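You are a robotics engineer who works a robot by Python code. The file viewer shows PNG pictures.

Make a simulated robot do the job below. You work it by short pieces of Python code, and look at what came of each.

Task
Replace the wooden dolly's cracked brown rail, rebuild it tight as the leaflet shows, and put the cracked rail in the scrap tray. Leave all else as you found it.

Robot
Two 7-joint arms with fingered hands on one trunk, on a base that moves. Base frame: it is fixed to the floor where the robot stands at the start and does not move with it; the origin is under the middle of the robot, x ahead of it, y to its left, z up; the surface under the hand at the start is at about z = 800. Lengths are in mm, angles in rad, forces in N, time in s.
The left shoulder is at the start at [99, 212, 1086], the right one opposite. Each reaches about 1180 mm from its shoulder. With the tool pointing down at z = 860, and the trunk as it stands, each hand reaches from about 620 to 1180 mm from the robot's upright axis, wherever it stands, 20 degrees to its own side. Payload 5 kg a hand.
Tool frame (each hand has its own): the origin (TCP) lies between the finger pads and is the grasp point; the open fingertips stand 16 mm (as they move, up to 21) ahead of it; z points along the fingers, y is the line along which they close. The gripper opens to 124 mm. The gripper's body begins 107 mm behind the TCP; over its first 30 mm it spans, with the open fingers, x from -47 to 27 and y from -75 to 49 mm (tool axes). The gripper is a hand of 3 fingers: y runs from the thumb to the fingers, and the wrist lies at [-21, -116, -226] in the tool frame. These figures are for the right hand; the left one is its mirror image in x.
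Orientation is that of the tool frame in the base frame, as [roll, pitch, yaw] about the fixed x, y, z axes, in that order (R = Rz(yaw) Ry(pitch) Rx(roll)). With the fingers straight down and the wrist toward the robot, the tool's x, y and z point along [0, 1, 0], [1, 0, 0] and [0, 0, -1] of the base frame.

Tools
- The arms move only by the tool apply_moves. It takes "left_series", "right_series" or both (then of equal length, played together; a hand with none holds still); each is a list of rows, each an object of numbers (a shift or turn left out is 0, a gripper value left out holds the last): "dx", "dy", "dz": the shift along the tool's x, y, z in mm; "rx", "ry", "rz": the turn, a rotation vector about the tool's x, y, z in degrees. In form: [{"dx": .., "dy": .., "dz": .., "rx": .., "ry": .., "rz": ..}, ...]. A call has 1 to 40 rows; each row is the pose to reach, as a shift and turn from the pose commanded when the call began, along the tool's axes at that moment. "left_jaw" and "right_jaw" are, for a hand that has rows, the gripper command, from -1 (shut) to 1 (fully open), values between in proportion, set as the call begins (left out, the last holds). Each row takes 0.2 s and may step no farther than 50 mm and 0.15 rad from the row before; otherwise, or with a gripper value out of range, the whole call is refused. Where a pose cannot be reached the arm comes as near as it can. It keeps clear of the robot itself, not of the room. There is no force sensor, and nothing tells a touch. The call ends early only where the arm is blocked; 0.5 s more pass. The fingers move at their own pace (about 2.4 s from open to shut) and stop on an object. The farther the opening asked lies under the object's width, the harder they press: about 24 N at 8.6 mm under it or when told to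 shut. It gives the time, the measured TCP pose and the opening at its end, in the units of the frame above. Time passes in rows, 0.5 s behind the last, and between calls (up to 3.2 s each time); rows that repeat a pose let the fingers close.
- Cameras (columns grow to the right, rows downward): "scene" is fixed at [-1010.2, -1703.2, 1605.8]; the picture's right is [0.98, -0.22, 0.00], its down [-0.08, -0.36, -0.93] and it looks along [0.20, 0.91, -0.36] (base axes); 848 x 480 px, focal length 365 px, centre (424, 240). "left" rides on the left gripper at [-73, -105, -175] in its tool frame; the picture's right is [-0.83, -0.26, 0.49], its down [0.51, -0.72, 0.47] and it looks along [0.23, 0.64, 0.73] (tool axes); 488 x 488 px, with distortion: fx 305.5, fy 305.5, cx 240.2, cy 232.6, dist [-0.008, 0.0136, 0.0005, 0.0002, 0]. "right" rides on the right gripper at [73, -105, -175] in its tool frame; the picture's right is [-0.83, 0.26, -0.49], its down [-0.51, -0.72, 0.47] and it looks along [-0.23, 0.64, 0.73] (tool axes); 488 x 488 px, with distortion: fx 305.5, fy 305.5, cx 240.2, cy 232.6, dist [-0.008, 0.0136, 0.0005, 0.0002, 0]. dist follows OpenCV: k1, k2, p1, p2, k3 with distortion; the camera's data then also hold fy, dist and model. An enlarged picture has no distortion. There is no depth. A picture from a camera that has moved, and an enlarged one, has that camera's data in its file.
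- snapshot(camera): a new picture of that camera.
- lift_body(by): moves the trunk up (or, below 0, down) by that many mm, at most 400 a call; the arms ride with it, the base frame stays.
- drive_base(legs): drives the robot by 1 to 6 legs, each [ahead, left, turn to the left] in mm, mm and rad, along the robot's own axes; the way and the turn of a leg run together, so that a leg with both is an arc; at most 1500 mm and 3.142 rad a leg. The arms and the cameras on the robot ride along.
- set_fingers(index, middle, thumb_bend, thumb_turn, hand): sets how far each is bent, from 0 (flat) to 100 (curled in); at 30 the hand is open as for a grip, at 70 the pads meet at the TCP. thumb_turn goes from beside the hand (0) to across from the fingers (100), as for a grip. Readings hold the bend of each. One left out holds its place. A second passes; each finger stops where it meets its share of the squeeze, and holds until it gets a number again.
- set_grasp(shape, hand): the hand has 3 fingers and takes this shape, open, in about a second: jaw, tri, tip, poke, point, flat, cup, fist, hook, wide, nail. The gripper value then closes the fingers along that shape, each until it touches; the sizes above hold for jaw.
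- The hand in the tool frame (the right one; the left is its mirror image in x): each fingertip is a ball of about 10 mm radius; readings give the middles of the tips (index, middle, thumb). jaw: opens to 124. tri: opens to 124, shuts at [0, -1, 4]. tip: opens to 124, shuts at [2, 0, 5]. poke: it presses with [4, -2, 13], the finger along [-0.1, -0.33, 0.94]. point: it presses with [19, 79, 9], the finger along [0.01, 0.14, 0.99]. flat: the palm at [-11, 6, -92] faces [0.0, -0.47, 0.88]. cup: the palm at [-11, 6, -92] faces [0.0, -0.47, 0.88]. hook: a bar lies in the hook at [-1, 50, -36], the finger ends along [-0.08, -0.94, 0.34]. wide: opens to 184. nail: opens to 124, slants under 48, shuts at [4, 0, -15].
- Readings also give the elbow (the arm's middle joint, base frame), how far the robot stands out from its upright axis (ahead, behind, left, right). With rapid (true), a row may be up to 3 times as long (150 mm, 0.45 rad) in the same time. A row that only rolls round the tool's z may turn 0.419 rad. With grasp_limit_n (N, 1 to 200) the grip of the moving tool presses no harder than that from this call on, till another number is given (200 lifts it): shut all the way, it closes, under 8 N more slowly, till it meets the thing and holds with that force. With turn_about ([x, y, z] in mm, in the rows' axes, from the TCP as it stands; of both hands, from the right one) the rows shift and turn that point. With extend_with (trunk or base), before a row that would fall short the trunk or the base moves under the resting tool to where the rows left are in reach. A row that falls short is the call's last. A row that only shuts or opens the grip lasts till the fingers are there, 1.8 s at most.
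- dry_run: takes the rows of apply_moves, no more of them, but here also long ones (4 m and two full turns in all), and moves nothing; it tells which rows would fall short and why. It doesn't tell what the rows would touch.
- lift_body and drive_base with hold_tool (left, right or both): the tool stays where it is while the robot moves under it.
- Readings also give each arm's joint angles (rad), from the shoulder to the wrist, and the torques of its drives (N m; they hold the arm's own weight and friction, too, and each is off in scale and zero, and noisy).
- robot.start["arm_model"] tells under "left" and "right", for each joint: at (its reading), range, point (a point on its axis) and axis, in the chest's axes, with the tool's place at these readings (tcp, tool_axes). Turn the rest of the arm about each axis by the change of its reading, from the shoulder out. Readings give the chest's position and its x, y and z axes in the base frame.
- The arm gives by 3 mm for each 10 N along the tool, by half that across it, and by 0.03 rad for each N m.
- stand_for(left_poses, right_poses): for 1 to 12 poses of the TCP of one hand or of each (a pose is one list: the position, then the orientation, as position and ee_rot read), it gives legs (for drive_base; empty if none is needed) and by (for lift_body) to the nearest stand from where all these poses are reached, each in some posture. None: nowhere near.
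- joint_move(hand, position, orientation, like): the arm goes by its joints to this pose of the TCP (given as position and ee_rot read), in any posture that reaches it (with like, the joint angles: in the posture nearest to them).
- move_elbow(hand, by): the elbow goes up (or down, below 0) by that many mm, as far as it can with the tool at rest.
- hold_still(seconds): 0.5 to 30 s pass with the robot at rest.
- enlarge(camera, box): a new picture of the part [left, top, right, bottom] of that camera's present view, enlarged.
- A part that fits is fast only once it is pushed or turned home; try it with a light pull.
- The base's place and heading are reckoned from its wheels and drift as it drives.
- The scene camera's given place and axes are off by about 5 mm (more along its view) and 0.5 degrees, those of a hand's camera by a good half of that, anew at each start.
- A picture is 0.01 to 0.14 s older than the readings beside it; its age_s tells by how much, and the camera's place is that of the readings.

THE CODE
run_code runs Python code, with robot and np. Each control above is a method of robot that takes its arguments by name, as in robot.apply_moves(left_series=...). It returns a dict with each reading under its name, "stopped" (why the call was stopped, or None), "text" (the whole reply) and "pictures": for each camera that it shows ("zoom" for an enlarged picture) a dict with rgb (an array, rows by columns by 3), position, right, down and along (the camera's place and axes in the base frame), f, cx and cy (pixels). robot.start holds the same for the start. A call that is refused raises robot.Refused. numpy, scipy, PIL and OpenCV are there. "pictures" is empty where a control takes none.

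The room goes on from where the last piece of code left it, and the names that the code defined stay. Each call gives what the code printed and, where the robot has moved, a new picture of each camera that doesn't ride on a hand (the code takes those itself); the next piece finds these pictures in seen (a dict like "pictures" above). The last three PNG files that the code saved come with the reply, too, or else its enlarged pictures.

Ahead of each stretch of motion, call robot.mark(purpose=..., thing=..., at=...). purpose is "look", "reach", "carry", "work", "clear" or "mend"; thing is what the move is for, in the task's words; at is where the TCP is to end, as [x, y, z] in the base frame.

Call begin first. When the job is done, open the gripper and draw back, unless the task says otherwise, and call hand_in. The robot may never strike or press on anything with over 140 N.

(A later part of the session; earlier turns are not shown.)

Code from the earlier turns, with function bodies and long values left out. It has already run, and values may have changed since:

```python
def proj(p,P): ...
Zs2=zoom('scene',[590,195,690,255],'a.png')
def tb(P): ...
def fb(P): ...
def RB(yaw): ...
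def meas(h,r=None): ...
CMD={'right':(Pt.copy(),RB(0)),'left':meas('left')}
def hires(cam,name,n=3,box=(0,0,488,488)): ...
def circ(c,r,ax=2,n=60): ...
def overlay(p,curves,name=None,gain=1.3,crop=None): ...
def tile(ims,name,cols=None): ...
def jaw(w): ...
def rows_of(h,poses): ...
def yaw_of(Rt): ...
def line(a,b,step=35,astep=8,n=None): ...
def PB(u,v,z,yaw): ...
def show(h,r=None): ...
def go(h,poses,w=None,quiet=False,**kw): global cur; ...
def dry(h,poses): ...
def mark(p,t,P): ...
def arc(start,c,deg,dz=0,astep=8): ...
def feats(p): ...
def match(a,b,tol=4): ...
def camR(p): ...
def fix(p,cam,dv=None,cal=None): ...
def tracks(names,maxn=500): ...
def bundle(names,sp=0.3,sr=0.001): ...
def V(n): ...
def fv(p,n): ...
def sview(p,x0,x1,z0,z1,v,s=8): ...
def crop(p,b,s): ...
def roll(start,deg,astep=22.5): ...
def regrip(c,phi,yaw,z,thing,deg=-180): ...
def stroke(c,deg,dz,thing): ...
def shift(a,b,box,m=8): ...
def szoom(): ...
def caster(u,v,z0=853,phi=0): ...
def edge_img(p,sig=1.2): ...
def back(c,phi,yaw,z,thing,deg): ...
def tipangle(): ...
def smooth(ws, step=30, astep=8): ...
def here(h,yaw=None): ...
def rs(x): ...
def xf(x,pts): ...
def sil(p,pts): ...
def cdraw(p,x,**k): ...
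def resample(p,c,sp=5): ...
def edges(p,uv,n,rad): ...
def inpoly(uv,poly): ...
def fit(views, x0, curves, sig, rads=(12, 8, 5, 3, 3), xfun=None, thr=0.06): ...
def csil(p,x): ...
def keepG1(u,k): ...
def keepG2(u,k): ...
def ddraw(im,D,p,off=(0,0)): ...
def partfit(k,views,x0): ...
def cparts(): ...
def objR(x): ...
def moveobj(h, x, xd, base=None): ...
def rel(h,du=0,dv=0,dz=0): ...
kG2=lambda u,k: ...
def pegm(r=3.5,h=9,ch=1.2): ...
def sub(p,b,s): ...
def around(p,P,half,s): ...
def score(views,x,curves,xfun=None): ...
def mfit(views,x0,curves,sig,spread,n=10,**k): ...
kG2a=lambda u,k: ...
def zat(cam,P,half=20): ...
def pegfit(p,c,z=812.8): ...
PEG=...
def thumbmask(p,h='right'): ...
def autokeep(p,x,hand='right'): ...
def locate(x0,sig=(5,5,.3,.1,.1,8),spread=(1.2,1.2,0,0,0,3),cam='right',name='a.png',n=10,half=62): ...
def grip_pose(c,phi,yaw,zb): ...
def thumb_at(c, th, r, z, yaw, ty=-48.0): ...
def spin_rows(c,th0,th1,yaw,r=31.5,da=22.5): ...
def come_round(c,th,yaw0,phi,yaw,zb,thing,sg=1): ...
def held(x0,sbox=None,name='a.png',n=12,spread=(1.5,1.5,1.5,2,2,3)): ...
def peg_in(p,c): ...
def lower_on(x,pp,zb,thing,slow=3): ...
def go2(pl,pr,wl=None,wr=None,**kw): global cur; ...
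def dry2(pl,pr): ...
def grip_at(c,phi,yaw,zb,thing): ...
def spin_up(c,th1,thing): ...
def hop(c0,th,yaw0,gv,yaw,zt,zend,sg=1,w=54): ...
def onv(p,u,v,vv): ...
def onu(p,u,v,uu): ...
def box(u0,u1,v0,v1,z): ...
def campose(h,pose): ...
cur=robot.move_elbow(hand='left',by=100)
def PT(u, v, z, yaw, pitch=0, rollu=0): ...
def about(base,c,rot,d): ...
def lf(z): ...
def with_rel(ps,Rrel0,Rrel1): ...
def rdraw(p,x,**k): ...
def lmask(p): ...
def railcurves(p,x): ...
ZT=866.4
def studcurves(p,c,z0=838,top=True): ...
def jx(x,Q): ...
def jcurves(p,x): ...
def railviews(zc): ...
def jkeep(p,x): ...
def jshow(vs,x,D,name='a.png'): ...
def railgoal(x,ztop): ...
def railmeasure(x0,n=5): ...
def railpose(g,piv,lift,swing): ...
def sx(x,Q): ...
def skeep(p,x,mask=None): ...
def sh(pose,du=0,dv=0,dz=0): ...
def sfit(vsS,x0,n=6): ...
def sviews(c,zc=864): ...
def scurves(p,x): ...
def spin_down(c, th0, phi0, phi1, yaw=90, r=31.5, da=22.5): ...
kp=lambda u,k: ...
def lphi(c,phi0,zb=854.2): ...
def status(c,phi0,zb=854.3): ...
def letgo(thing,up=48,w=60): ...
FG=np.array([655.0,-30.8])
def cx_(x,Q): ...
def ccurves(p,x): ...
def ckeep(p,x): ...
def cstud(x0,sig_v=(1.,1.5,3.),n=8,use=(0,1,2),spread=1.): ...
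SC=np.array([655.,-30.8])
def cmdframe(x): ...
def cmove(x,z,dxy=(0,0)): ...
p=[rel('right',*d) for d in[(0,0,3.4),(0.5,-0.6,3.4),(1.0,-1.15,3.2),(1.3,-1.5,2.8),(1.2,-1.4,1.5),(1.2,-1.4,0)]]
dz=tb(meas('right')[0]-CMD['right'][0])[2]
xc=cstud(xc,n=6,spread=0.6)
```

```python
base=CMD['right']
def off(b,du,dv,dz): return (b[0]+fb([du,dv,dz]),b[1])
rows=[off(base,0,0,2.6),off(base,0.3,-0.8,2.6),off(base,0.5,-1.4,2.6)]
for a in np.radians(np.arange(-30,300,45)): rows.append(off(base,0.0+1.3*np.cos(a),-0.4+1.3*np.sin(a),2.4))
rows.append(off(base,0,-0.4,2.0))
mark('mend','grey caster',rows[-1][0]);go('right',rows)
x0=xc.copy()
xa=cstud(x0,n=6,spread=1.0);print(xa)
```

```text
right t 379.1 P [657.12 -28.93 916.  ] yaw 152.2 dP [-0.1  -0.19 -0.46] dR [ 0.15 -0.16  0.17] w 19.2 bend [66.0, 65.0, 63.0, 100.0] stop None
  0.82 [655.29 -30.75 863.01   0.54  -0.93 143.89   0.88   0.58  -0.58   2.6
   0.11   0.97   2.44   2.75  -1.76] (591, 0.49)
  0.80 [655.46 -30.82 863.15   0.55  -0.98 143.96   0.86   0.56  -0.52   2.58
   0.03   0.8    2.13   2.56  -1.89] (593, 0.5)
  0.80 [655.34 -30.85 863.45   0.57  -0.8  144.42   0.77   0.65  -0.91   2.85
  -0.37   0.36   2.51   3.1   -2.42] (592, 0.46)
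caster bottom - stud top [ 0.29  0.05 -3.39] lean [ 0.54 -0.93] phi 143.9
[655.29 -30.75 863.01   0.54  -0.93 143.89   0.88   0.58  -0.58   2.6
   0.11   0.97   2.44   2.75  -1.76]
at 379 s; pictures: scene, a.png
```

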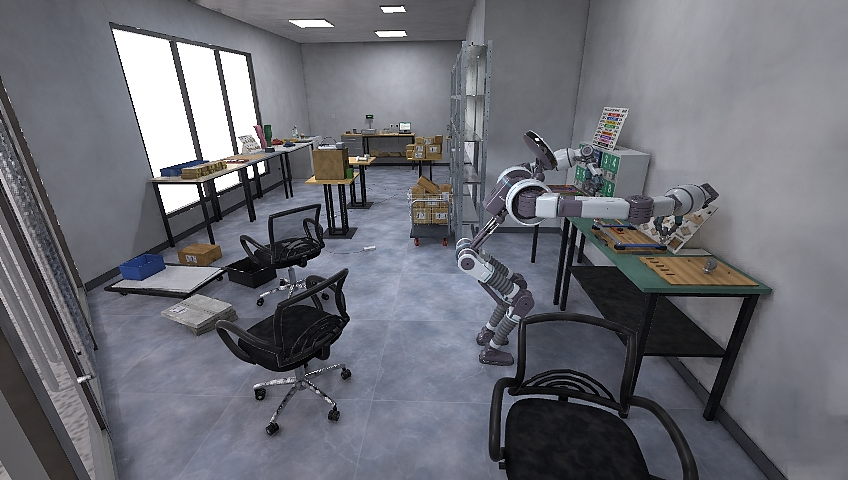

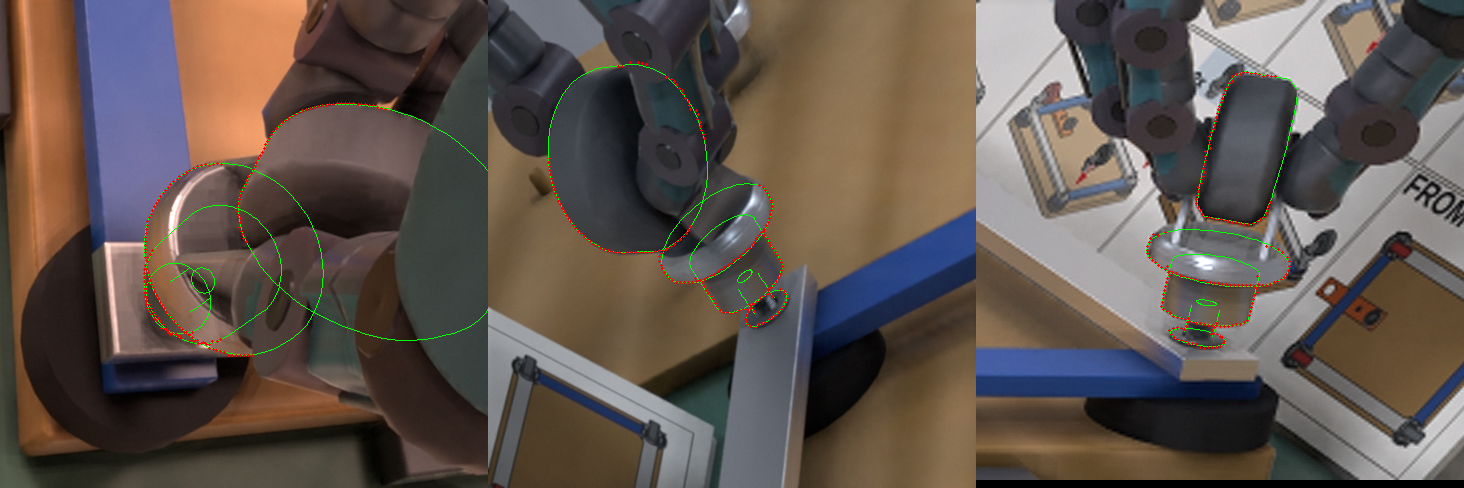

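```python
print(FG)
b=CMD['right'];cF=(655.5,-30.7)
rows=[off(b,0,0,-2.5),off(b,0,0,-4.6)]
rows+=arc(rows[-1],cF,-202,dz=-0.7,astep=8.4)
print(dry('right',rows) if False else len(rows))
mark('work','grey caster',rows[-1][0]);go('right',rows)
print(cur['right_joint torques'],cur['right_fingertips'])
x0=np.r_[655,-30.8,859.3,0,0,-58,xa[6:]]
xb=cstud(x0,n=8,spread=1.2);print(xb)
```

```text
[655.  -30.8]
27
right t 384.9 P [652.43 -31.87 911.1 ] yaw -50.1 dP [-0.74  0.01 -0.06] dR [-0.06  0.   -0.09] w 18.5 bend [67.0, 65.0, 63.0, 100.0] stop None
[36.77, -1.02, 17.67, -3.56, -0.66, -0.53, 0.06] [[7.1, 15.2, 3.7], [-16.2, 18.6, 4.1], [0.4, -20.1, 2.5]]
  0.85 [653.44 -28.58 857.98  -0.34   0.1  -55.75   1.23   0.66  -0.17   2.6
  -0.65  -0.37   5.11   2.8   -2.19] (539, 0.47)
  0.79 [654.63 -32.19 858.59   0.07   0.08 -54.45   1.16  -1.39  -0.51   1.87
   2.02  -1.61   2.47   4.04  -1.81] (485, 0.49)
  0.76 [654.57 -30.54 856.98  -0.87   0.09 -55.74   0.87  -0.31  -1.44   1.6
   0.55   0.44   3.46   3.63  -0.92] (514, 0.49)
caster bottom - stud top [-1.56  2.22 -8.42] lean [-0.34  0.1 ] phi -55.8
[653.44 -28.58 857.98  -0.34   0.1  -55.75   1.23   0.66  -0.17   2.6
  -0.65  -0.37   5.11   2.8   -2.19]
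at 385 s; pictures: scene, a.png
```

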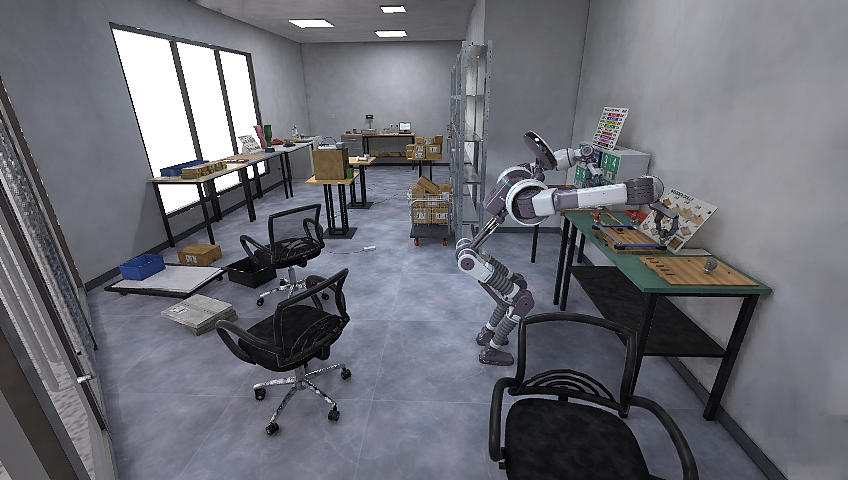

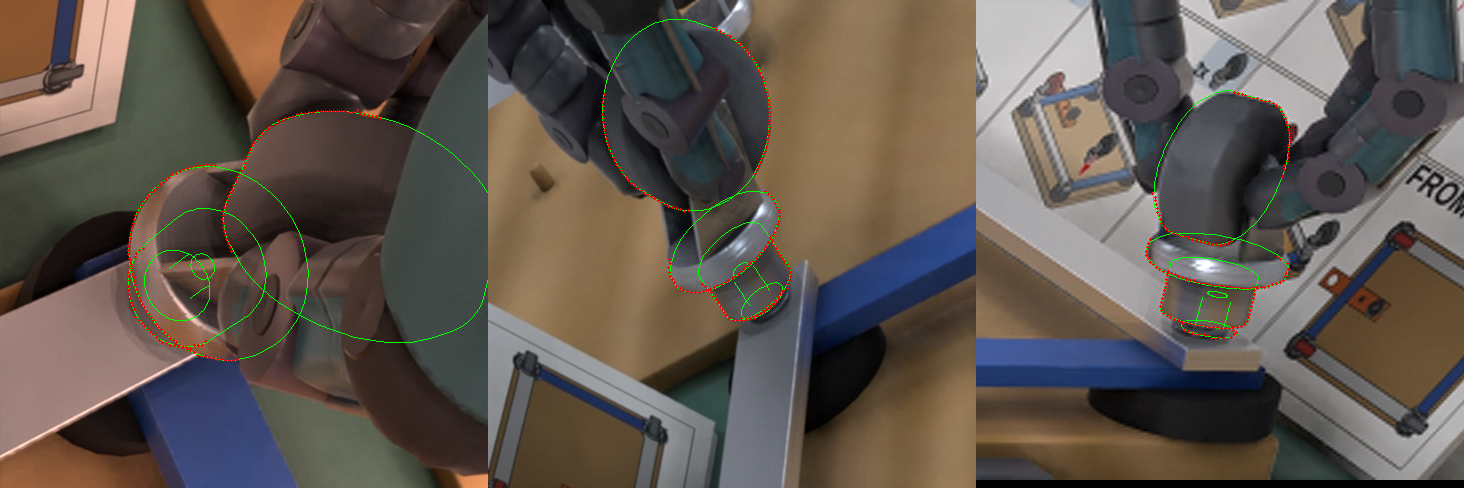

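```python
b=CMD['right'];Zpre=zat('scene',[655,-30.8,872],10);Lpre=zat('left',[655,-30.8,872],34)
rows=[off(b,0,0,2),off(b,0,0,3.5)]
mark('work','grey caster',rows[-1][0]);go('right',rows)
Zpo=zat('scene',[655,-30.8,872],10);Lpo=zat('left',[655,-30.8,872],34)
from PIL import Image
tile([Image.fromarray(p['rgb']).crop((180,0,668,480)) for p in (Zpre,Zpo)]+[Image.fromarray(p['rgb']) for p in (Lpre,Lpo)],'a.png')
```

```text
right t 385.5 P [652.55 -31.94 911.4 ] yaw -49.9 dP [-0.62 -0.06 -3.26] dR [-0.09  0.13  0.02] w 18.6 bend [67.0, 65.0, 63.0, 100.0] stop None
at 385 s; pictures: scene, a.png
```

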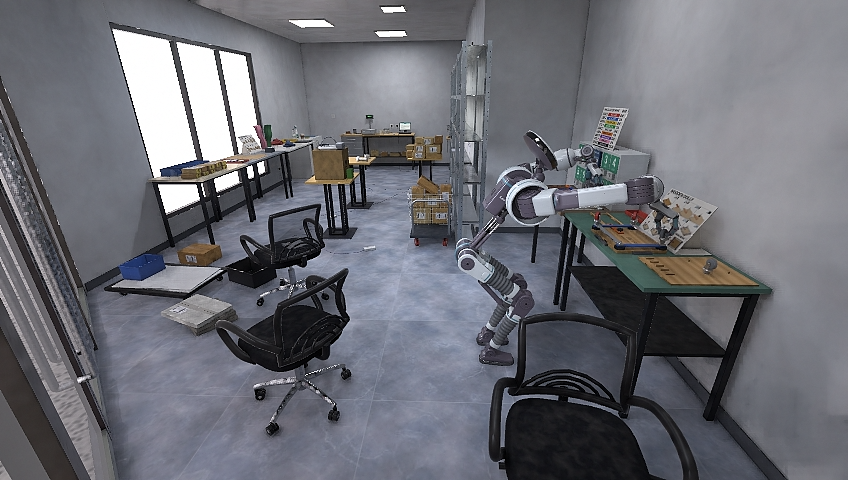

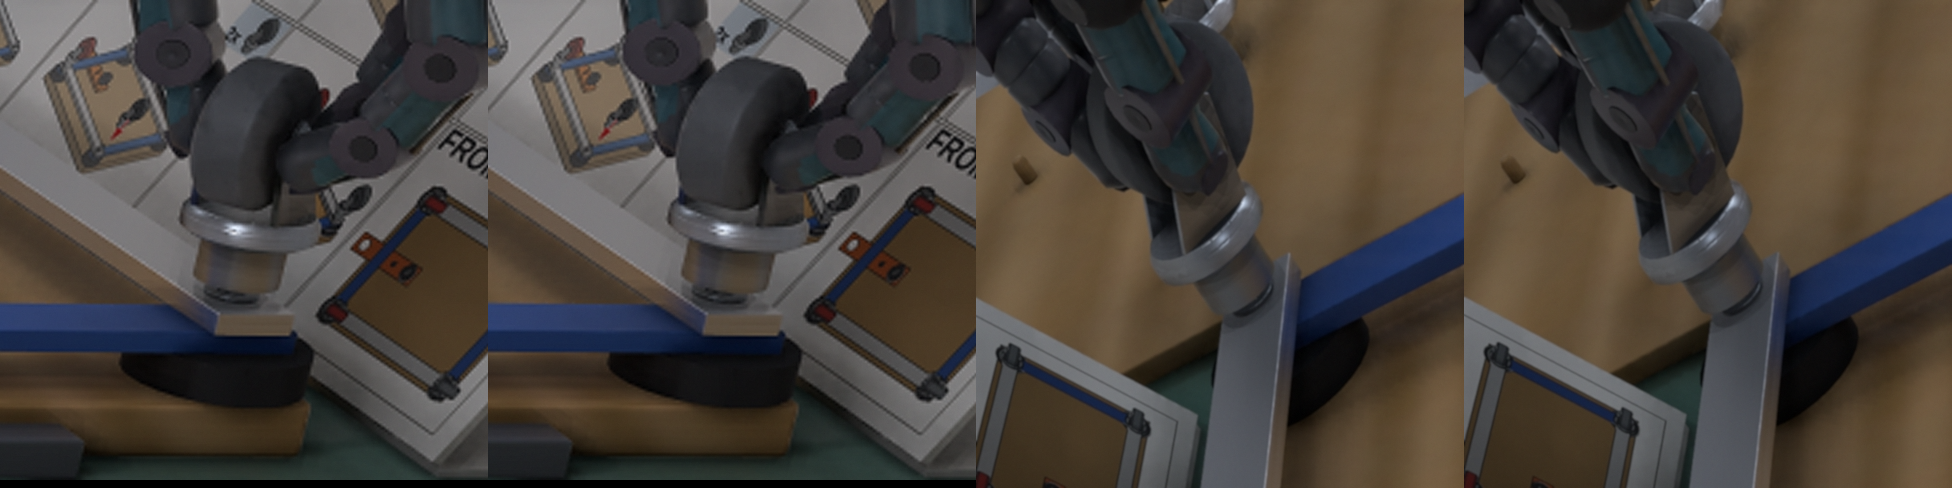

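```python
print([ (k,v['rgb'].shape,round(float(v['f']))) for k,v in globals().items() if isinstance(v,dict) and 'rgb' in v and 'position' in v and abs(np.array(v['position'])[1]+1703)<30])
Zk=szoom()
tile([Image.fromarray(p['rgb']).crop((540,280,680,420)).resize((560,560),Image.BICUBIC) for p in (Zs2,Zk)],'a.png')
```

```text
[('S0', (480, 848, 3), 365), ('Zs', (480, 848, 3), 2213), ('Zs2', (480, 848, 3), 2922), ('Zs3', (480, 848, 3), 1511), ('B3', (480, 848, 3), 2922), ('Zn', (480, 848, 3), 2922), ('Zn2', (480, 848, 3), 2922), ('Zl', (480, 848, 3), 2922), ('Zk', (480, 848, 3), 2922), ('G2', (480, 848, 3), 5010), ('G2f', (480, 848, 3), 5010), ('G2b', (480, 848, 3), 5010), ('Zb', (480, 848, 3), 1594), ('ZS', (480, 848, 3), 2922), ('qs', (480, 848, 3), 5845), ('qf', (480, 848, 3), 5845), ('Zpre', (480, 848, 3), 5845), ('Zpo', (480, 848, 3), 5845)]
at 385 s; pictures: a.png
```

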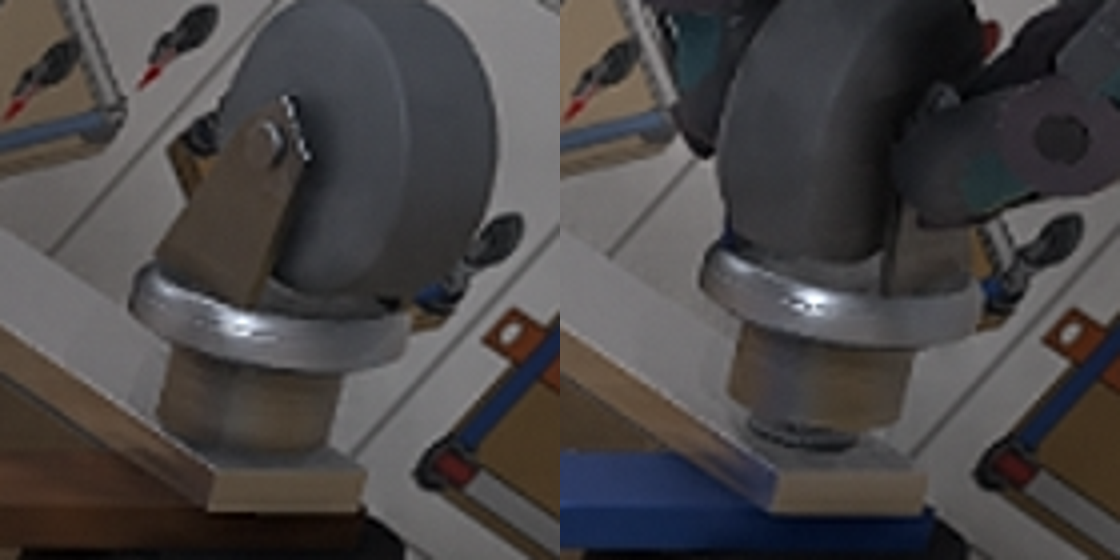

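```python
ringF=(570,358,644,375);railF=(588,394,634,410)
for box in [ringF,(590,360,630,376),(572,350,600,372),(615,362,645,376),railF]:
    print(box,shift(Zs2,Zk,box,8))
P=fb([655,-30.8,875]);print(proj(Zs2,P),proj(Zs2,P+[0,0,1])-proj(Zs2,P),proj(Zs2,P+fb([1,0,0]))-proj(Zs2,P),proj(Zs2,P+fb([0,1,0]))-proj(Zs2,P))
```

```text
(570, 358, 644, 375) (2.5999999999999996, 5.800000000000001, 0.9200899600982666)
(590, 360, 630, 376) (3.0, 5.800000000000001, 0.9421226382255554)
(572, 350, 600, 372) (2.8, 5.800000000000001, 0.9051772356033325)
(615, 362, 645, 376) (0.5999999999999996, 5.4, 0.7580017447471619)
(588, 394, 634, 410) (1.2000000000000002, -0.3999999999999986, 0.9212916493415833)
[[578.76 385.78]] [[ 0.35 -1.38]] [[1.53 0.03]] [[-0.82 -0.55]]
at 385 s; pictures: none, as the robot has not moved
```

```python
cF=(655.0,-30.8)
rowsF,th1F=spin_down(cF,-78,1384,137,yaw=90)
print(len(rowsF),th1F,tb(rowsF[0][0]))
a=CMD['right'];a0=off(a,0,0,-3.0);s=here('right',-50);t=tb(rowsF[0][0])
mark('clear','grey caster',rel('right',0,0,55)[0])
go('right',[a0,a0,a0,off(a,0,0,10),off(a,0,0,26)],w=60,quiet=True)
s=here('right',-50)
p=smooth([s,(s[0],s[1],968,-48),(s[0],s[1],974,-20),(t[0],t[1],974,70),(t[0],t[1],966,90),(t[0],t[1],t[2],90)],step=16,astep=8.4)
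print(len(p));mark('reach','grey caster',rowsF[0][0]);go('right',p,w=76)
x,im=lphi(cF,-56,858.8);print(x);im.save('a.png')
```

```text
58 -1355 [661.55 -14.21 928.61]
20
right t 391.3 P [661.86 -14.87 928.4 ] yaw 90.0 dP [ 0.31 -0.66 -0.21] dR [-0.09 -0.29  0.02] w 74.0 bend [46.0, 46.0, 46.0, 100.0] stop None
  0.90 [655.02 -27.36 858.65   0.    -0.01 -57.73] (163, 0.46)
  0.90 [655.03 -27.38 858.65   0.01  -0.01 -57.86] (163, 0.47)
  0.90 [655.05 -27.37 858.65   0.    -0.01 -57.86] (163, 0.47)
[655.02 -27.36 858.65   0.    -0.01 -57.73]
at 391 s; pictures: scene, a.png
```

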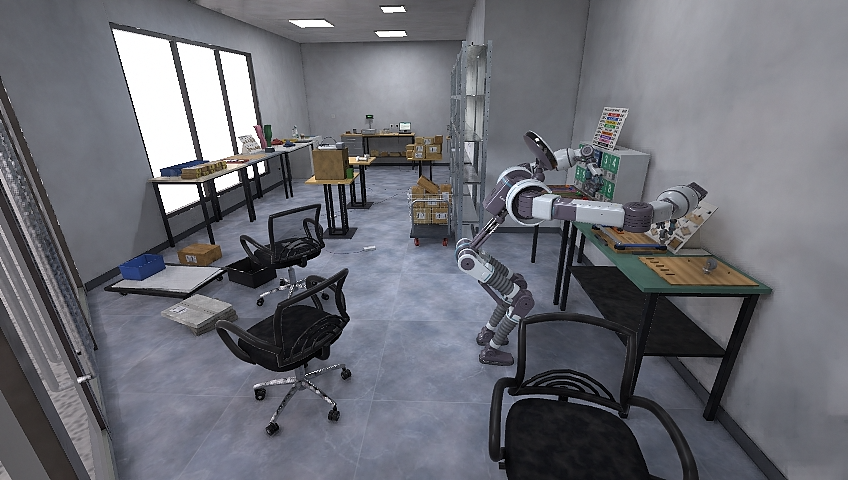

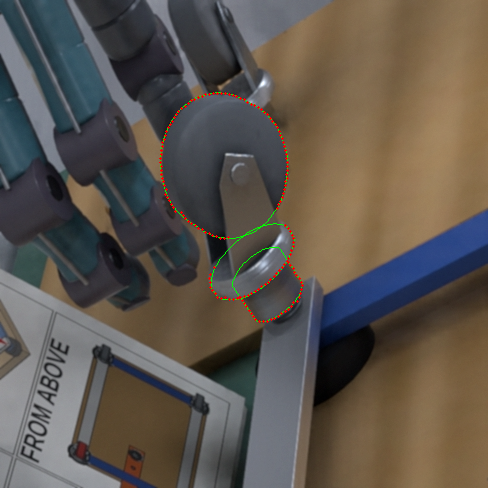

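```python
mark('work','grey caster',rowsF[-1][0])
go('right',rowsF[1:34])
Zk=szoom();print(shift(Zs2,Zk,ringF,8))
if abs(tb(meas('right')[0]-CMD['right'][0])).max()<3:
    go('right',rowsF[34:])
print(cur['right_fingertips'],cur['right_joint torques'])
Zk=szoom()
for box in [ringF,(590,360,630,376),(572,350,600,372),railF]: print(box,shift(Zs2,Zk,box,8))
x,im=lphi(cF,130,854.5);print(x)
tile([im,Image.fromarray(Zk['rgb']).crop((540,280,680,420)).resize((488,488),Image.BICUBIC)],'a.png')
```

```text
right t 398.5 P [649.99 -15.43 926.5 ] yaw 89.9 dP [-1.   -0.79  0.36] dR [-0.09 -0.11 -0.09] w 78.2 bend [46.0, 46.0, 44.0, 99.0] stop None
(1.4000000000000004, 2.5999999999999996, 0.9063949584960938)
right t 403.8 P [654.75  49.55 922.8 ] yaw 89.6 dP [-2.99  1.57 -1.48] dR [-0.15  0.12 -0.43] w 72.4 bend [46.0, 46.0, 48.0, 98.0] stop None
[[9.3, 47.5, 5.3], [-15.1, 47.8, 4.8], [3.7, -45.4, 3.1]] [43.71, 1.15, 21.28, -1.97, 0.06, 0.88, -0.07]
(570, 358, 644, 375) (1.4000000000000004, -0.0, 0.938717246055603)
(590, 360, 630, 376) (1.4000000000000004, -0.0, 0.9683981537818909)
(572, 350, 600, 372) (1.4000000000000004, -0.0, 0.9020619988441467)
(588, 394, 634, 410) (1.4000000000000004, -0.8000000000000007, 0.9296414256095886)
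  0.87 [656.5  -31.12 854.52   0.01  -0.   144.4 ] (152, 0.25)
  0.86 [656.56 -31.25 854.49   0.01  -0.   144.51] (153, 0.11)
  0.85 [656.47 -31.02 854.52   0.01  -0.   144.57] (152, 0.25)
[656.5  -31.12 854.52   0.01  -0.   144.4 ]
at 404 s; pictures: scene, a.png
```

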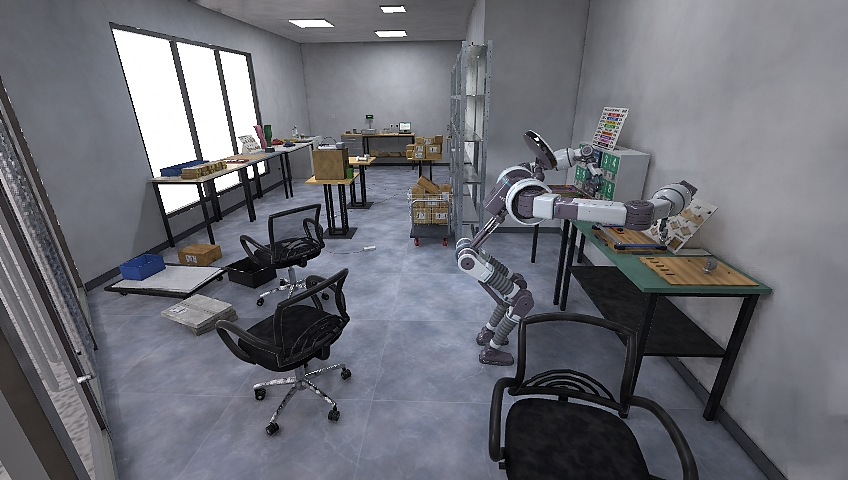

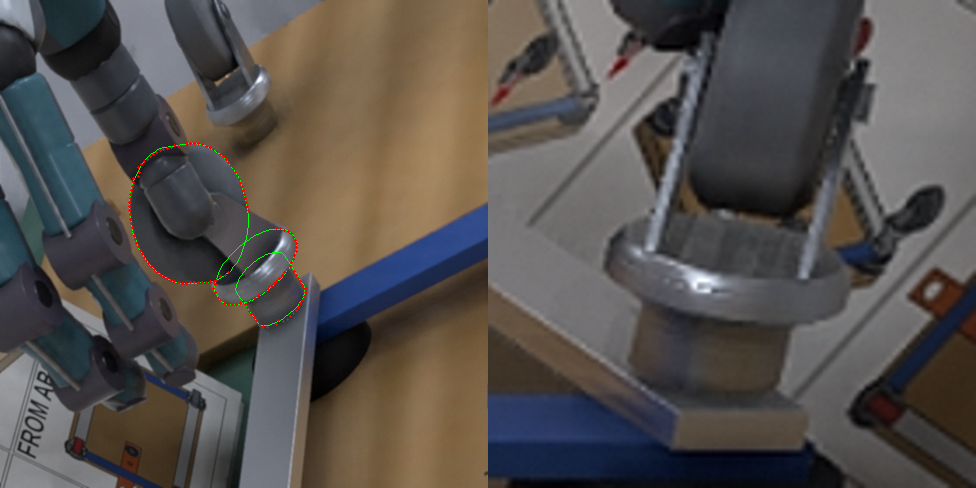

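```python
g=come_round(cF,th1F+14,90,144,144,854.3,'grey caster',sg=-1)
x=locate([*cF,854.3,0,0,144],sig=(3,3,.3,.1,.1,10));print(x)
print(cur['right_joint angles'],cur['right_joint torques'])
```

```text
right t 406.1 P [658.71 -27.55 955.2 ] yaw 143.9 dP [0.87 0.4  0.9 ] dR [ 0.04 -0.14 -0.11] w 56.9 bend [52.0, 52.0, 52.0, 100.0] stop None
  0.93 [656.74 -30.5  854.3    0.03  -0.06 144.79] (171, 0.26)
  0.92 [656.75 -30.54 854.32   0.03  -0.07 144.71] (172, 0.28)
  0.92 [656.76 -30.55 854.32   0.03  -0.06 144.83] (171, 0.39)
[656.74 -30.5  854.3    0.03  -0.06 144.79]
[2.265, 0.456, -1.464, 0.972, 2.168, -1.936, -1.834] [46.97, -1.37, 16.34, -0.04, 1.16, -0.57, 0.23]
at 406 s; pictures: scene, a.png
```

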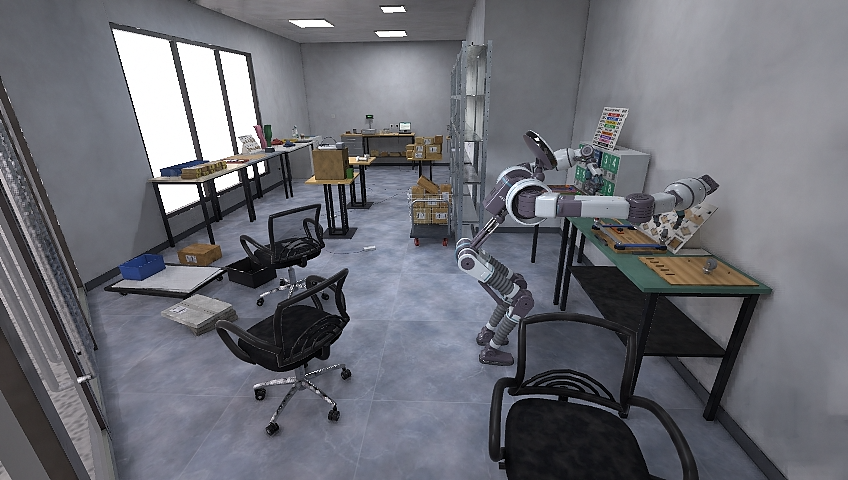

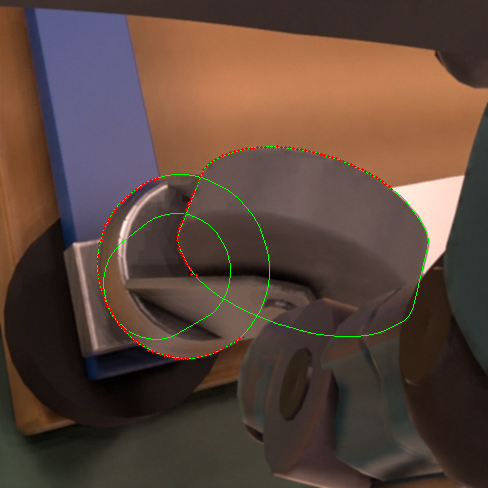

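```python
cF=(655.6,-30.8)
ok=grip_at(cF,144.8,144,854.3,'grey caster');print(ok,cur['right_joint torques'])
if ok:
    stroke(cF,-36,-0.1,'grey caster')
    x=status(cF,122);print(x)
```

```text
right t 409.4 P [657.12 -28.2  904.8 ] yaw 143.8 dP [-1.23 -0.31 -0.5 ] dR [-0.2  -0.18 -0.17] w 22.1 bend [63.0, 62.0, 64.0, 100.0] stop None
tipangle -3.1 [[8.2, 21.7, 5.8], [-16.0, 23.0, 4.3], [0.5, -19.6, 3.8]]
True [47.03, -1.73, 17.47, 0.5, 1.65, -0.49, 0.22]
right t 410.9 P [658.18 -29.77 905.3 ] yaw 108.2 dP [-1.35  0.29  0.1 ] dR [-0.25  0.1   0.2 ] w 20.9 bend [63.0, 61.0, 65.0, 100.0] stop None
  0.85 [656.28 -30.56 853.77   0.03  -0.05 116.71] (170, 0.41)
  0.84 [656.32 -30.56 853.8    0.02  -0.06 116.18] (169, 0.42)
  0.84 [656.35 -30.54 853.78   0.02  -0.06 115.59] (168, 0.45)
hand yaw 108.2 caster 116.7 [[9.2, 20.0, 5.4], [-14.7, 24.0, 4.6], [-2.2, -20.0, 4.7]] [45.13, -0.77, 21.73, -0.62, 1.15, 1.25, 0.14]
[656.28 -30.56 853.77   0.03  -0.05 116.71]
at 411 s; pictures: scene, a.png
```

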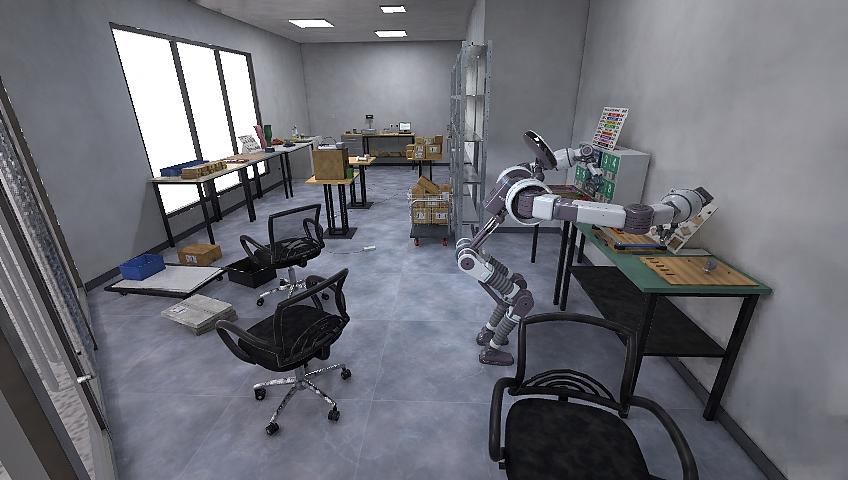

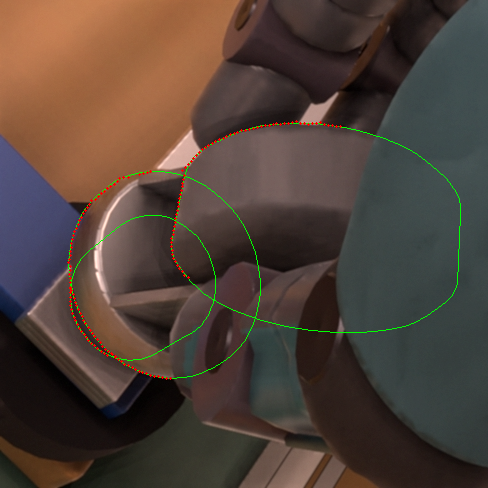

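```python
stroke(cF,-25,-0.05,'grey caster')
x=status(cF,98);print(x)
```

```text
right t 411.8 P [658.15 -30.41 904.4 ] yaw 83.2 dP [-1.33  1.39 -0.75] dR [0.32 0.42 0.2 ] w 21.4 bend [63.0, 61.0, 64.0, 100.0] stop None
  0.89 [656.43 -30.62 853.81   0.04  -0.02  99.9 ] (177, 0.47)
  0.89 [656.43 -30.6  853.8    0.05  -0.02  99.83] (178, 0.46)
  0.89 [656.42 -30.63 853.8    0.05  -0.02 100.03] (178, 0.41)
hand yaw 83.2 caster 99.9 [[9.2, 20.0, 5.4], [-16.2, 24.3, 5.0], [-3.3, -18.8, 2.5]] [42.69, 0.28, 23.13, -1.53, 0.65, 0.91, 0.29]
[656.43 -30.62 853.81   0.04  -0.02  99.9 ]
at 412 s; pictures: scene, a.png
```

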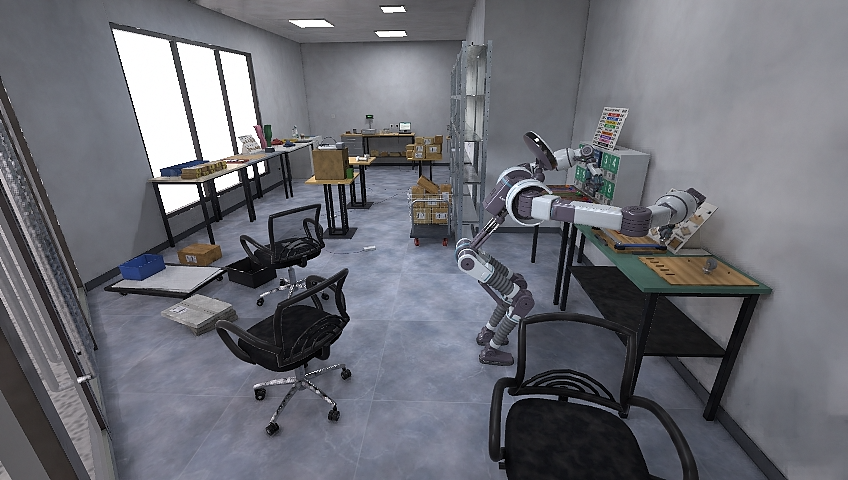

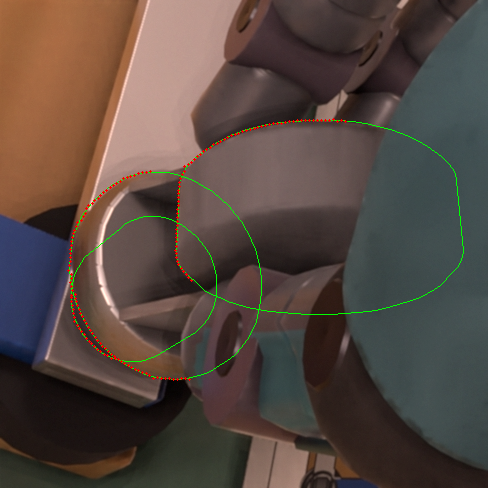

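```python
stroke(cF,-16,-0.03,'grey caster')
x=status(cF,88);print(x)
```

```text
right t 412.7 P [659.01 -30.9  906.1 ] yaw 67.6 dP [-0.05  1.93  0.98] dR [ 0.17 -0.13  0.62] w 21.4 bend [64.0, 60.0, 64.0, 100.0] stop None
  0.87 [656.57 -30.46 854.    -0.03  -0.06  88.82] (182, 0.51)
  0.86 [656.54 -30.45 853.97  -0.02  -0.06  88.54] (183, 0.5)
  0.86 [656.52 -30.44 853.97  -0.02  -0.06  89.05] (184, 0.5)
hand yaw 67.6 caster 88.8 [[9.9, 19.5, 5.4], [-14.6, 25.0, 4.9], [-4.1, -18.7, 3.3]] [38.69, 0.93, 24.31, -3.66, -0.14, 0.36, 0.38]
[656.57 -30.46 854.    -0.03  -0.06  88.82]
at 413 s; pictures: scene, a.png
```

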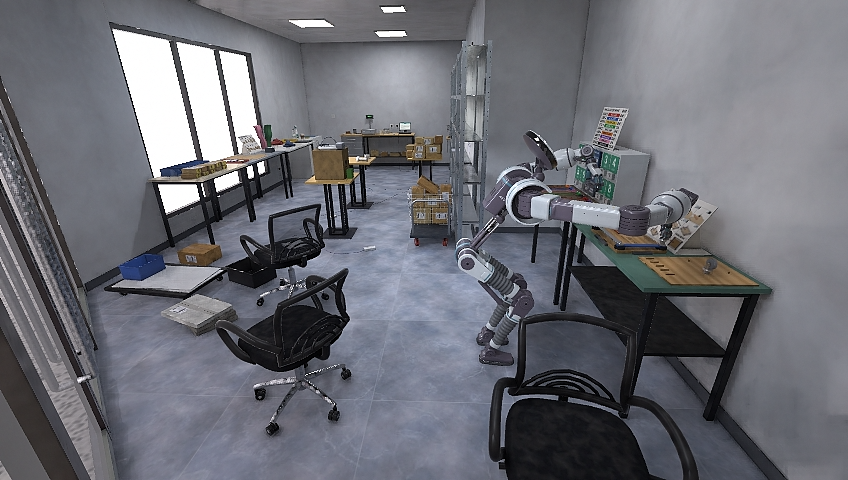

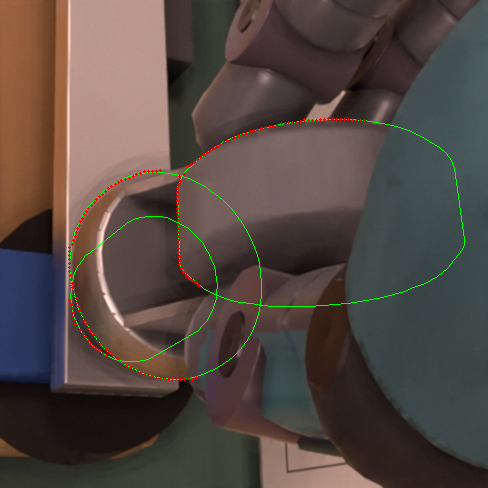

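```python
stroke(cF,-15,-0.03,'grey caster')
x=status(cF,78);print(x)
```

```text
right t 413.5 P [658.63 -31.41 906.1 ] yaw 53.1 dP [0.22 2.24 1.01] dR [0.2  0.21 1.12] w 20.9 bend [64.0, 60.0, 65.0, 100.0] stop None
  0.86 [655.59 -30.34 854.02  -0.06  -0.07  74.25] (194, 0.48)
  0.86 [655.59 -30.33 854.01  -0.05  -0.07  74.28] (194, 0.49)
  0.86 [655.54 -30.35 854.07  -0.06  -0.07  74.39] (195, 0.47)
hand yaw 53.1 caster 74.3 [[9.9, 19.5, 5.4], [-14.6, 25.0, 4.9], [-4.1, -20.4, 3.0]] [38.71, 0.86, 22.31, -2.66, 0.26, 0.65, 0.55]
[655.59 -30.34 854.02  -0.06  -0.07  74.25]
at 413 s; pictures: scene, a.png
```

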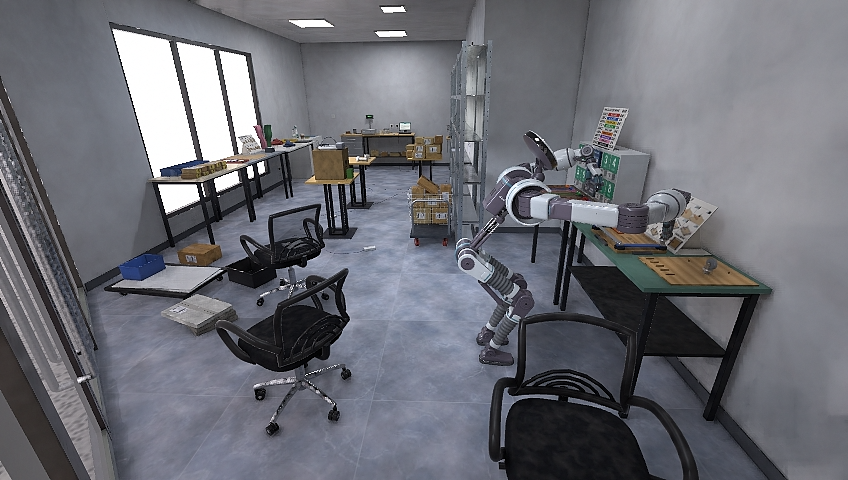

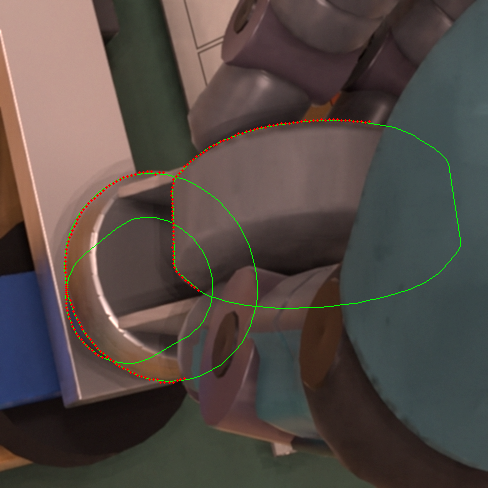

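```python
a=CMD['right'];s=here('right',52)
mark('clear','grey caster',rel('right',0,0,60)[0])
gp=grip_pose(PEG['nr'],3,3,813);gv=tb(gp[0]);print(gv)
back=arc(a,cF,16,astep=8.4)
e=back[-1]
go('right',back+[e,off(e,0,0,14),off(e,0,0,32)],w=56,quiet=True)
s=here('right',68)
p=smooth([s,(s[0],s[1],972,66),(s[0]+5,s[1]-50,980,52),(gv[0],gv[1]+30,965,6),(gv[0],gv[1],945,3),(gv[0],gv[1],915,3)],step=28,astep=8.4)
mark('reach','grey caster',gp[0]);go('right',p,w=50)
x=locate([*PEG['nr'],813,0,0,3],sig=(3,3,.3,.1,.1,10));print(x)
xl,im=lphi(cF,74,854.2);print(xl)
```

```text
[ 723.94 -305.89  864.  ]
right t 418.1 P [ 723.72 -305.46  915.5 ] yaw 3.3 dP [-0.21  0.43  0.5 ] dR [ 0.12 -0.08  0.28] w 49.8 bend [54.0, 53.0, 54.0, 100.0] stop None
  0.84 [ 720.22 -300.34  812.88   -0.03   -0.01    3.57] (181, 0.33)
  0.49 [ 723.72 -298.61  813.01   -0.01    0.      3.46] (122, 0.78)
  0.45 [ 724.59 -302.93  813.02   -0.02    0.01    5.13] (103, 0.56)
[ 720.22 -300.34  812.88   -0.03   -0.01    3.57]
  0.89 [656.59 -31.09 854.25   0.01  -0.    77.11] (151, 0.03)
  0.89 [656.62 -31.17 854.24   0.01  -0.    77.12] (151, 0.03)
  0.89 [656.55 -31.06 854.25   0.01  -0.    77.02] (153, 0.03)
[656.59 -31.09 854.25   0.01  -0.    77.11]
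at 418 s; pictures: scene, a.png
```

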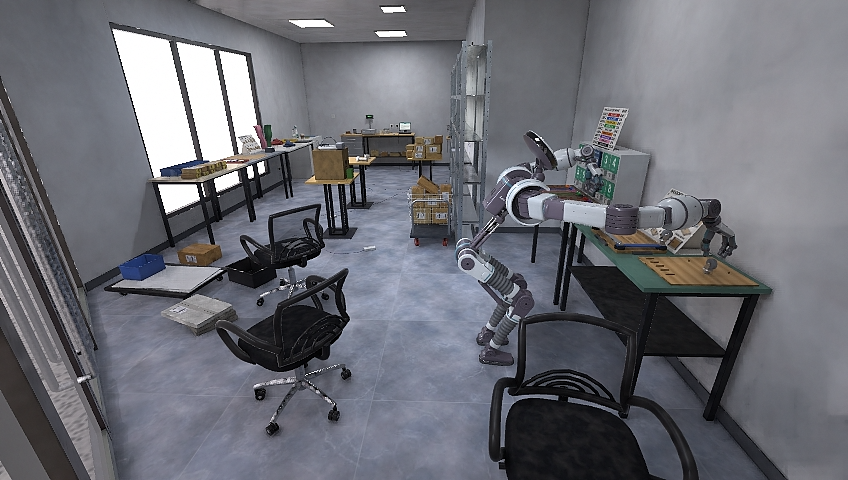

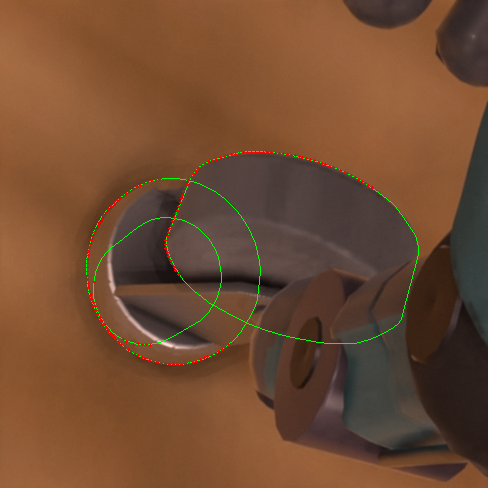

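```python
ok=grip_at((721.3,-300.5),3.5,3.3,813,'grey caster');print(ok)
xg=locate([721,-300.5,813,0,0,3.5],sig=(3,3,.5,1,1,10));print(xg)
```

```text
right t 420.7 P [ 722.99 -305.45  863.5 ] yaw 3.3 dP [ 1.21  0.34 -0.5 ] dR [ 0.13 -0.2  -0.02] w 20.5 bend [65.0, 64.0, 63.0, 100.0] stop None
tipangle -3.1 [[9.6, 18.0, 5.4], [-16.2, 19.3, 5.1], [0.9, -21.3, 3.8]]
True
  0.91 [ 720.58 -300.74  812.96   -0.68   -1.39   -2.18] (174, 0.44)
  0.91 [ 720.6  -300.73  812.95   -0.68   -1.41   -2.54] (174, 0.44)
  0.91 [ 720.6  -300.72  812.95   -0.67   -1.41   -2.44] (175, 0.38)
[ 720.58 -300.74  812.96   -0.68   -1.39   -2.18]
at 421 s; pictures: scene, a.png
```

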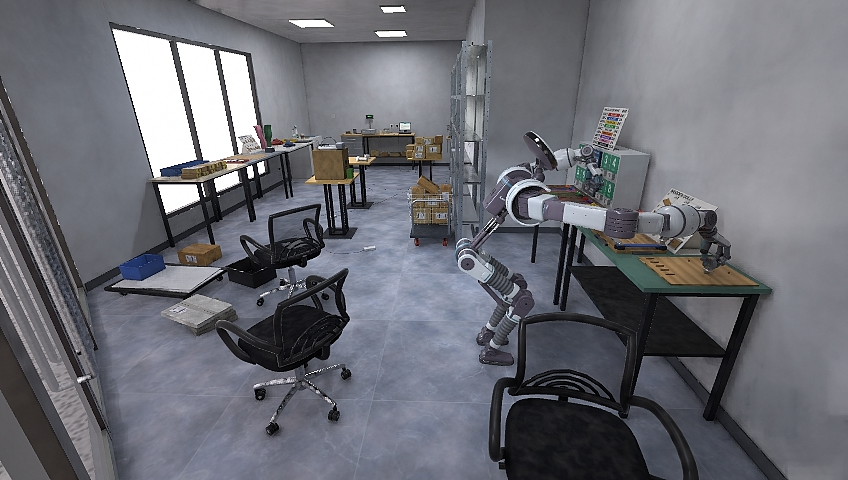

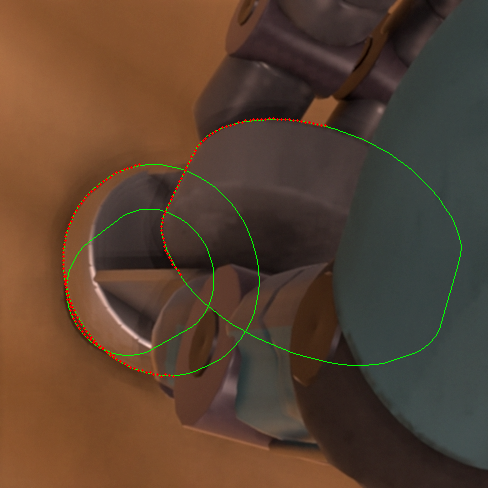

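```python
SC=np.array([434.7,-31.])
xs=xg.copy();xs[:3]+=tb(CMD['right'][0]-meas('right')[0])
xt_=np.array([435.6,-30.8,871.5,0,0,85.])
T=moveobj('right',xs,xt_);tv=tb(T[0]);ty=yaw_of(T[1]);print(tv,ty)
b=CMD['right'];rows=[off(b,0,0,z) for z in (3,8,14,22)]
s=(*tb(rows[-1][0]),3.3)
p=smooth([s,(s[0],s[1],925,5),(s[0]-50,s[1]+40,955,18),(tv[0]+40,tv[1]-40,958,ty-12),(tv[0],tv[1],950,ty),(tv[0],tv[1],tv[2]+9,ty)],step=26,astep=8)
rows+=p[:-1]+line(p[-2],T,step=10)
print(len(rows));mark('carry','grey caster',T[0]);go('right',rows)
x0=np.r_[435,-31,871.5,0,0,85, 1.5,0.5,-0.6, 0.9,2,0.4, 3.3,-0.5,-1.2]
xc=cstud(x0,n=10,spread=1.2);print(xc)
```

```text
[441.08 -27.43 921.91] 90.49401122883566
25
right t 426.2 P [440.92 -27.11 921.6 ] yaw 90.2 dP [-0.16  0.32 -0.31] dR [-0.11 -0.3  -0.28] w 18.9 bend [66.0, 64.0, 63.0, 100.0] stop None
  0.66 [435.82 -30.07 868.8   -2.28   0.84  78.04   1.63   0.28   0.25   1.73
   2.83   0.15   3.03  -0.06  -3.01] (532, 0.62)
  0.61 [436.03 -31.63 874.64  -0.92   0.32  84.96   0.71   0.7   -1.36   1.65
   2.87   1.11   1.45  -1.66  -2.52] (478, 0.57)
  0.59 [435.81 -30.26 870.41  -1.18  -0.11  77.82   1.74   0.32   0.31   1.81
   1.63   0.31   2.58  -0.94  -3.51] (481, 0.56)
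caster bottom - stud top [1.12 0.93 2.4 ] lean [-2.28  0.84] phi 78.0
[435.82 -30.07 868.8   -2.28   0.84  78.04   1.63   0.28   0.25   1.73
   2.83   0.15   3.03  -0.06  -3.01]
at 426 s; pictures: scene, a.png
```

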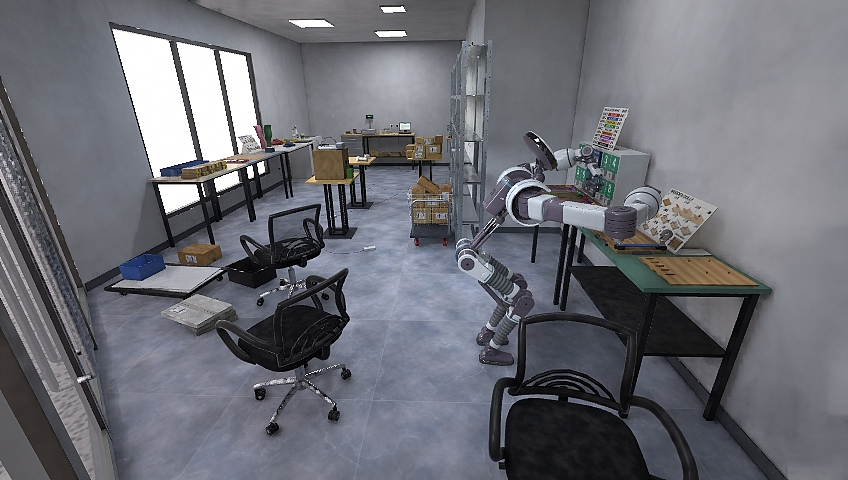

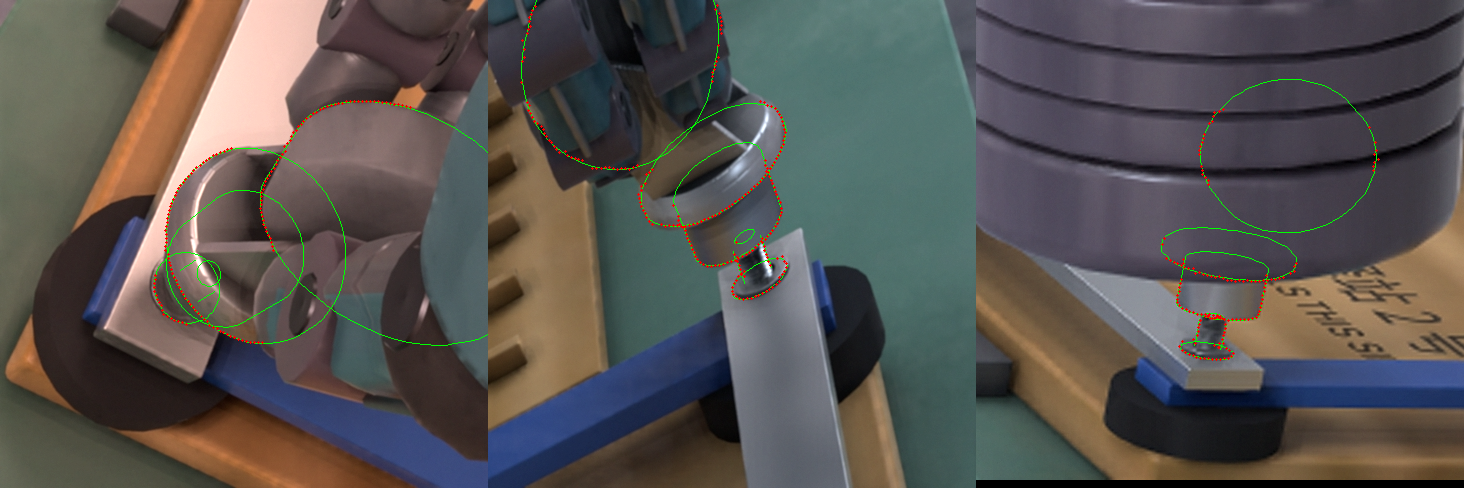

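```python
ck0=ckeep
def ckeep(p,x):
    k0=ck0(p,x)
    if p['vi']!=2: return k0
    def keep(u,k):
        ok=k0(u,k);return ok&(u[:,1]>288)
    return keep
x0=np.r_[435.8,-30.3,870.3,-1,0,80, 1.6,0.3,0, 1.7,2,0.3, 3.0,-0.5,-1.6]
xc=cstud(x0,n=16,spread=1.0,sig_v=(1.,1.5,2.));print(xc)
```

```text
0.77 [436.1  -30.38 868.9   -3.2    1.89  73.72   0.87   0.26  -0.39   1.46
   2.68  -0.     2.18  -0.77  -2.54] (478, 0.48)
  0.77 [435.71 -30.53 868.82  -3.15   1.54  76.98   1.47   0.39  -0.18   1.89
   2.4   -0.09   2.46  -0.79  -2.44] (490, 0.51)
  0.77 [435.82 -30.3  868.86  -3.09   1.66  75.74   1.21   0.05   0.11   1.7
   3.15   0.31   2.39  -0.86  -2.51] (478, 0.49)
caster bottom - stud top [1.4  0.62 2.5 ] lean [-3.2   1.89] phi 73.7
[436.1  -30.38 868.9   -3.2    1.89  73.72   0.87   0.26  -0.39   1.46
   2.68  -0.     2.18  -0.77  -2.54]
at 426 s; pictures: a.png
```

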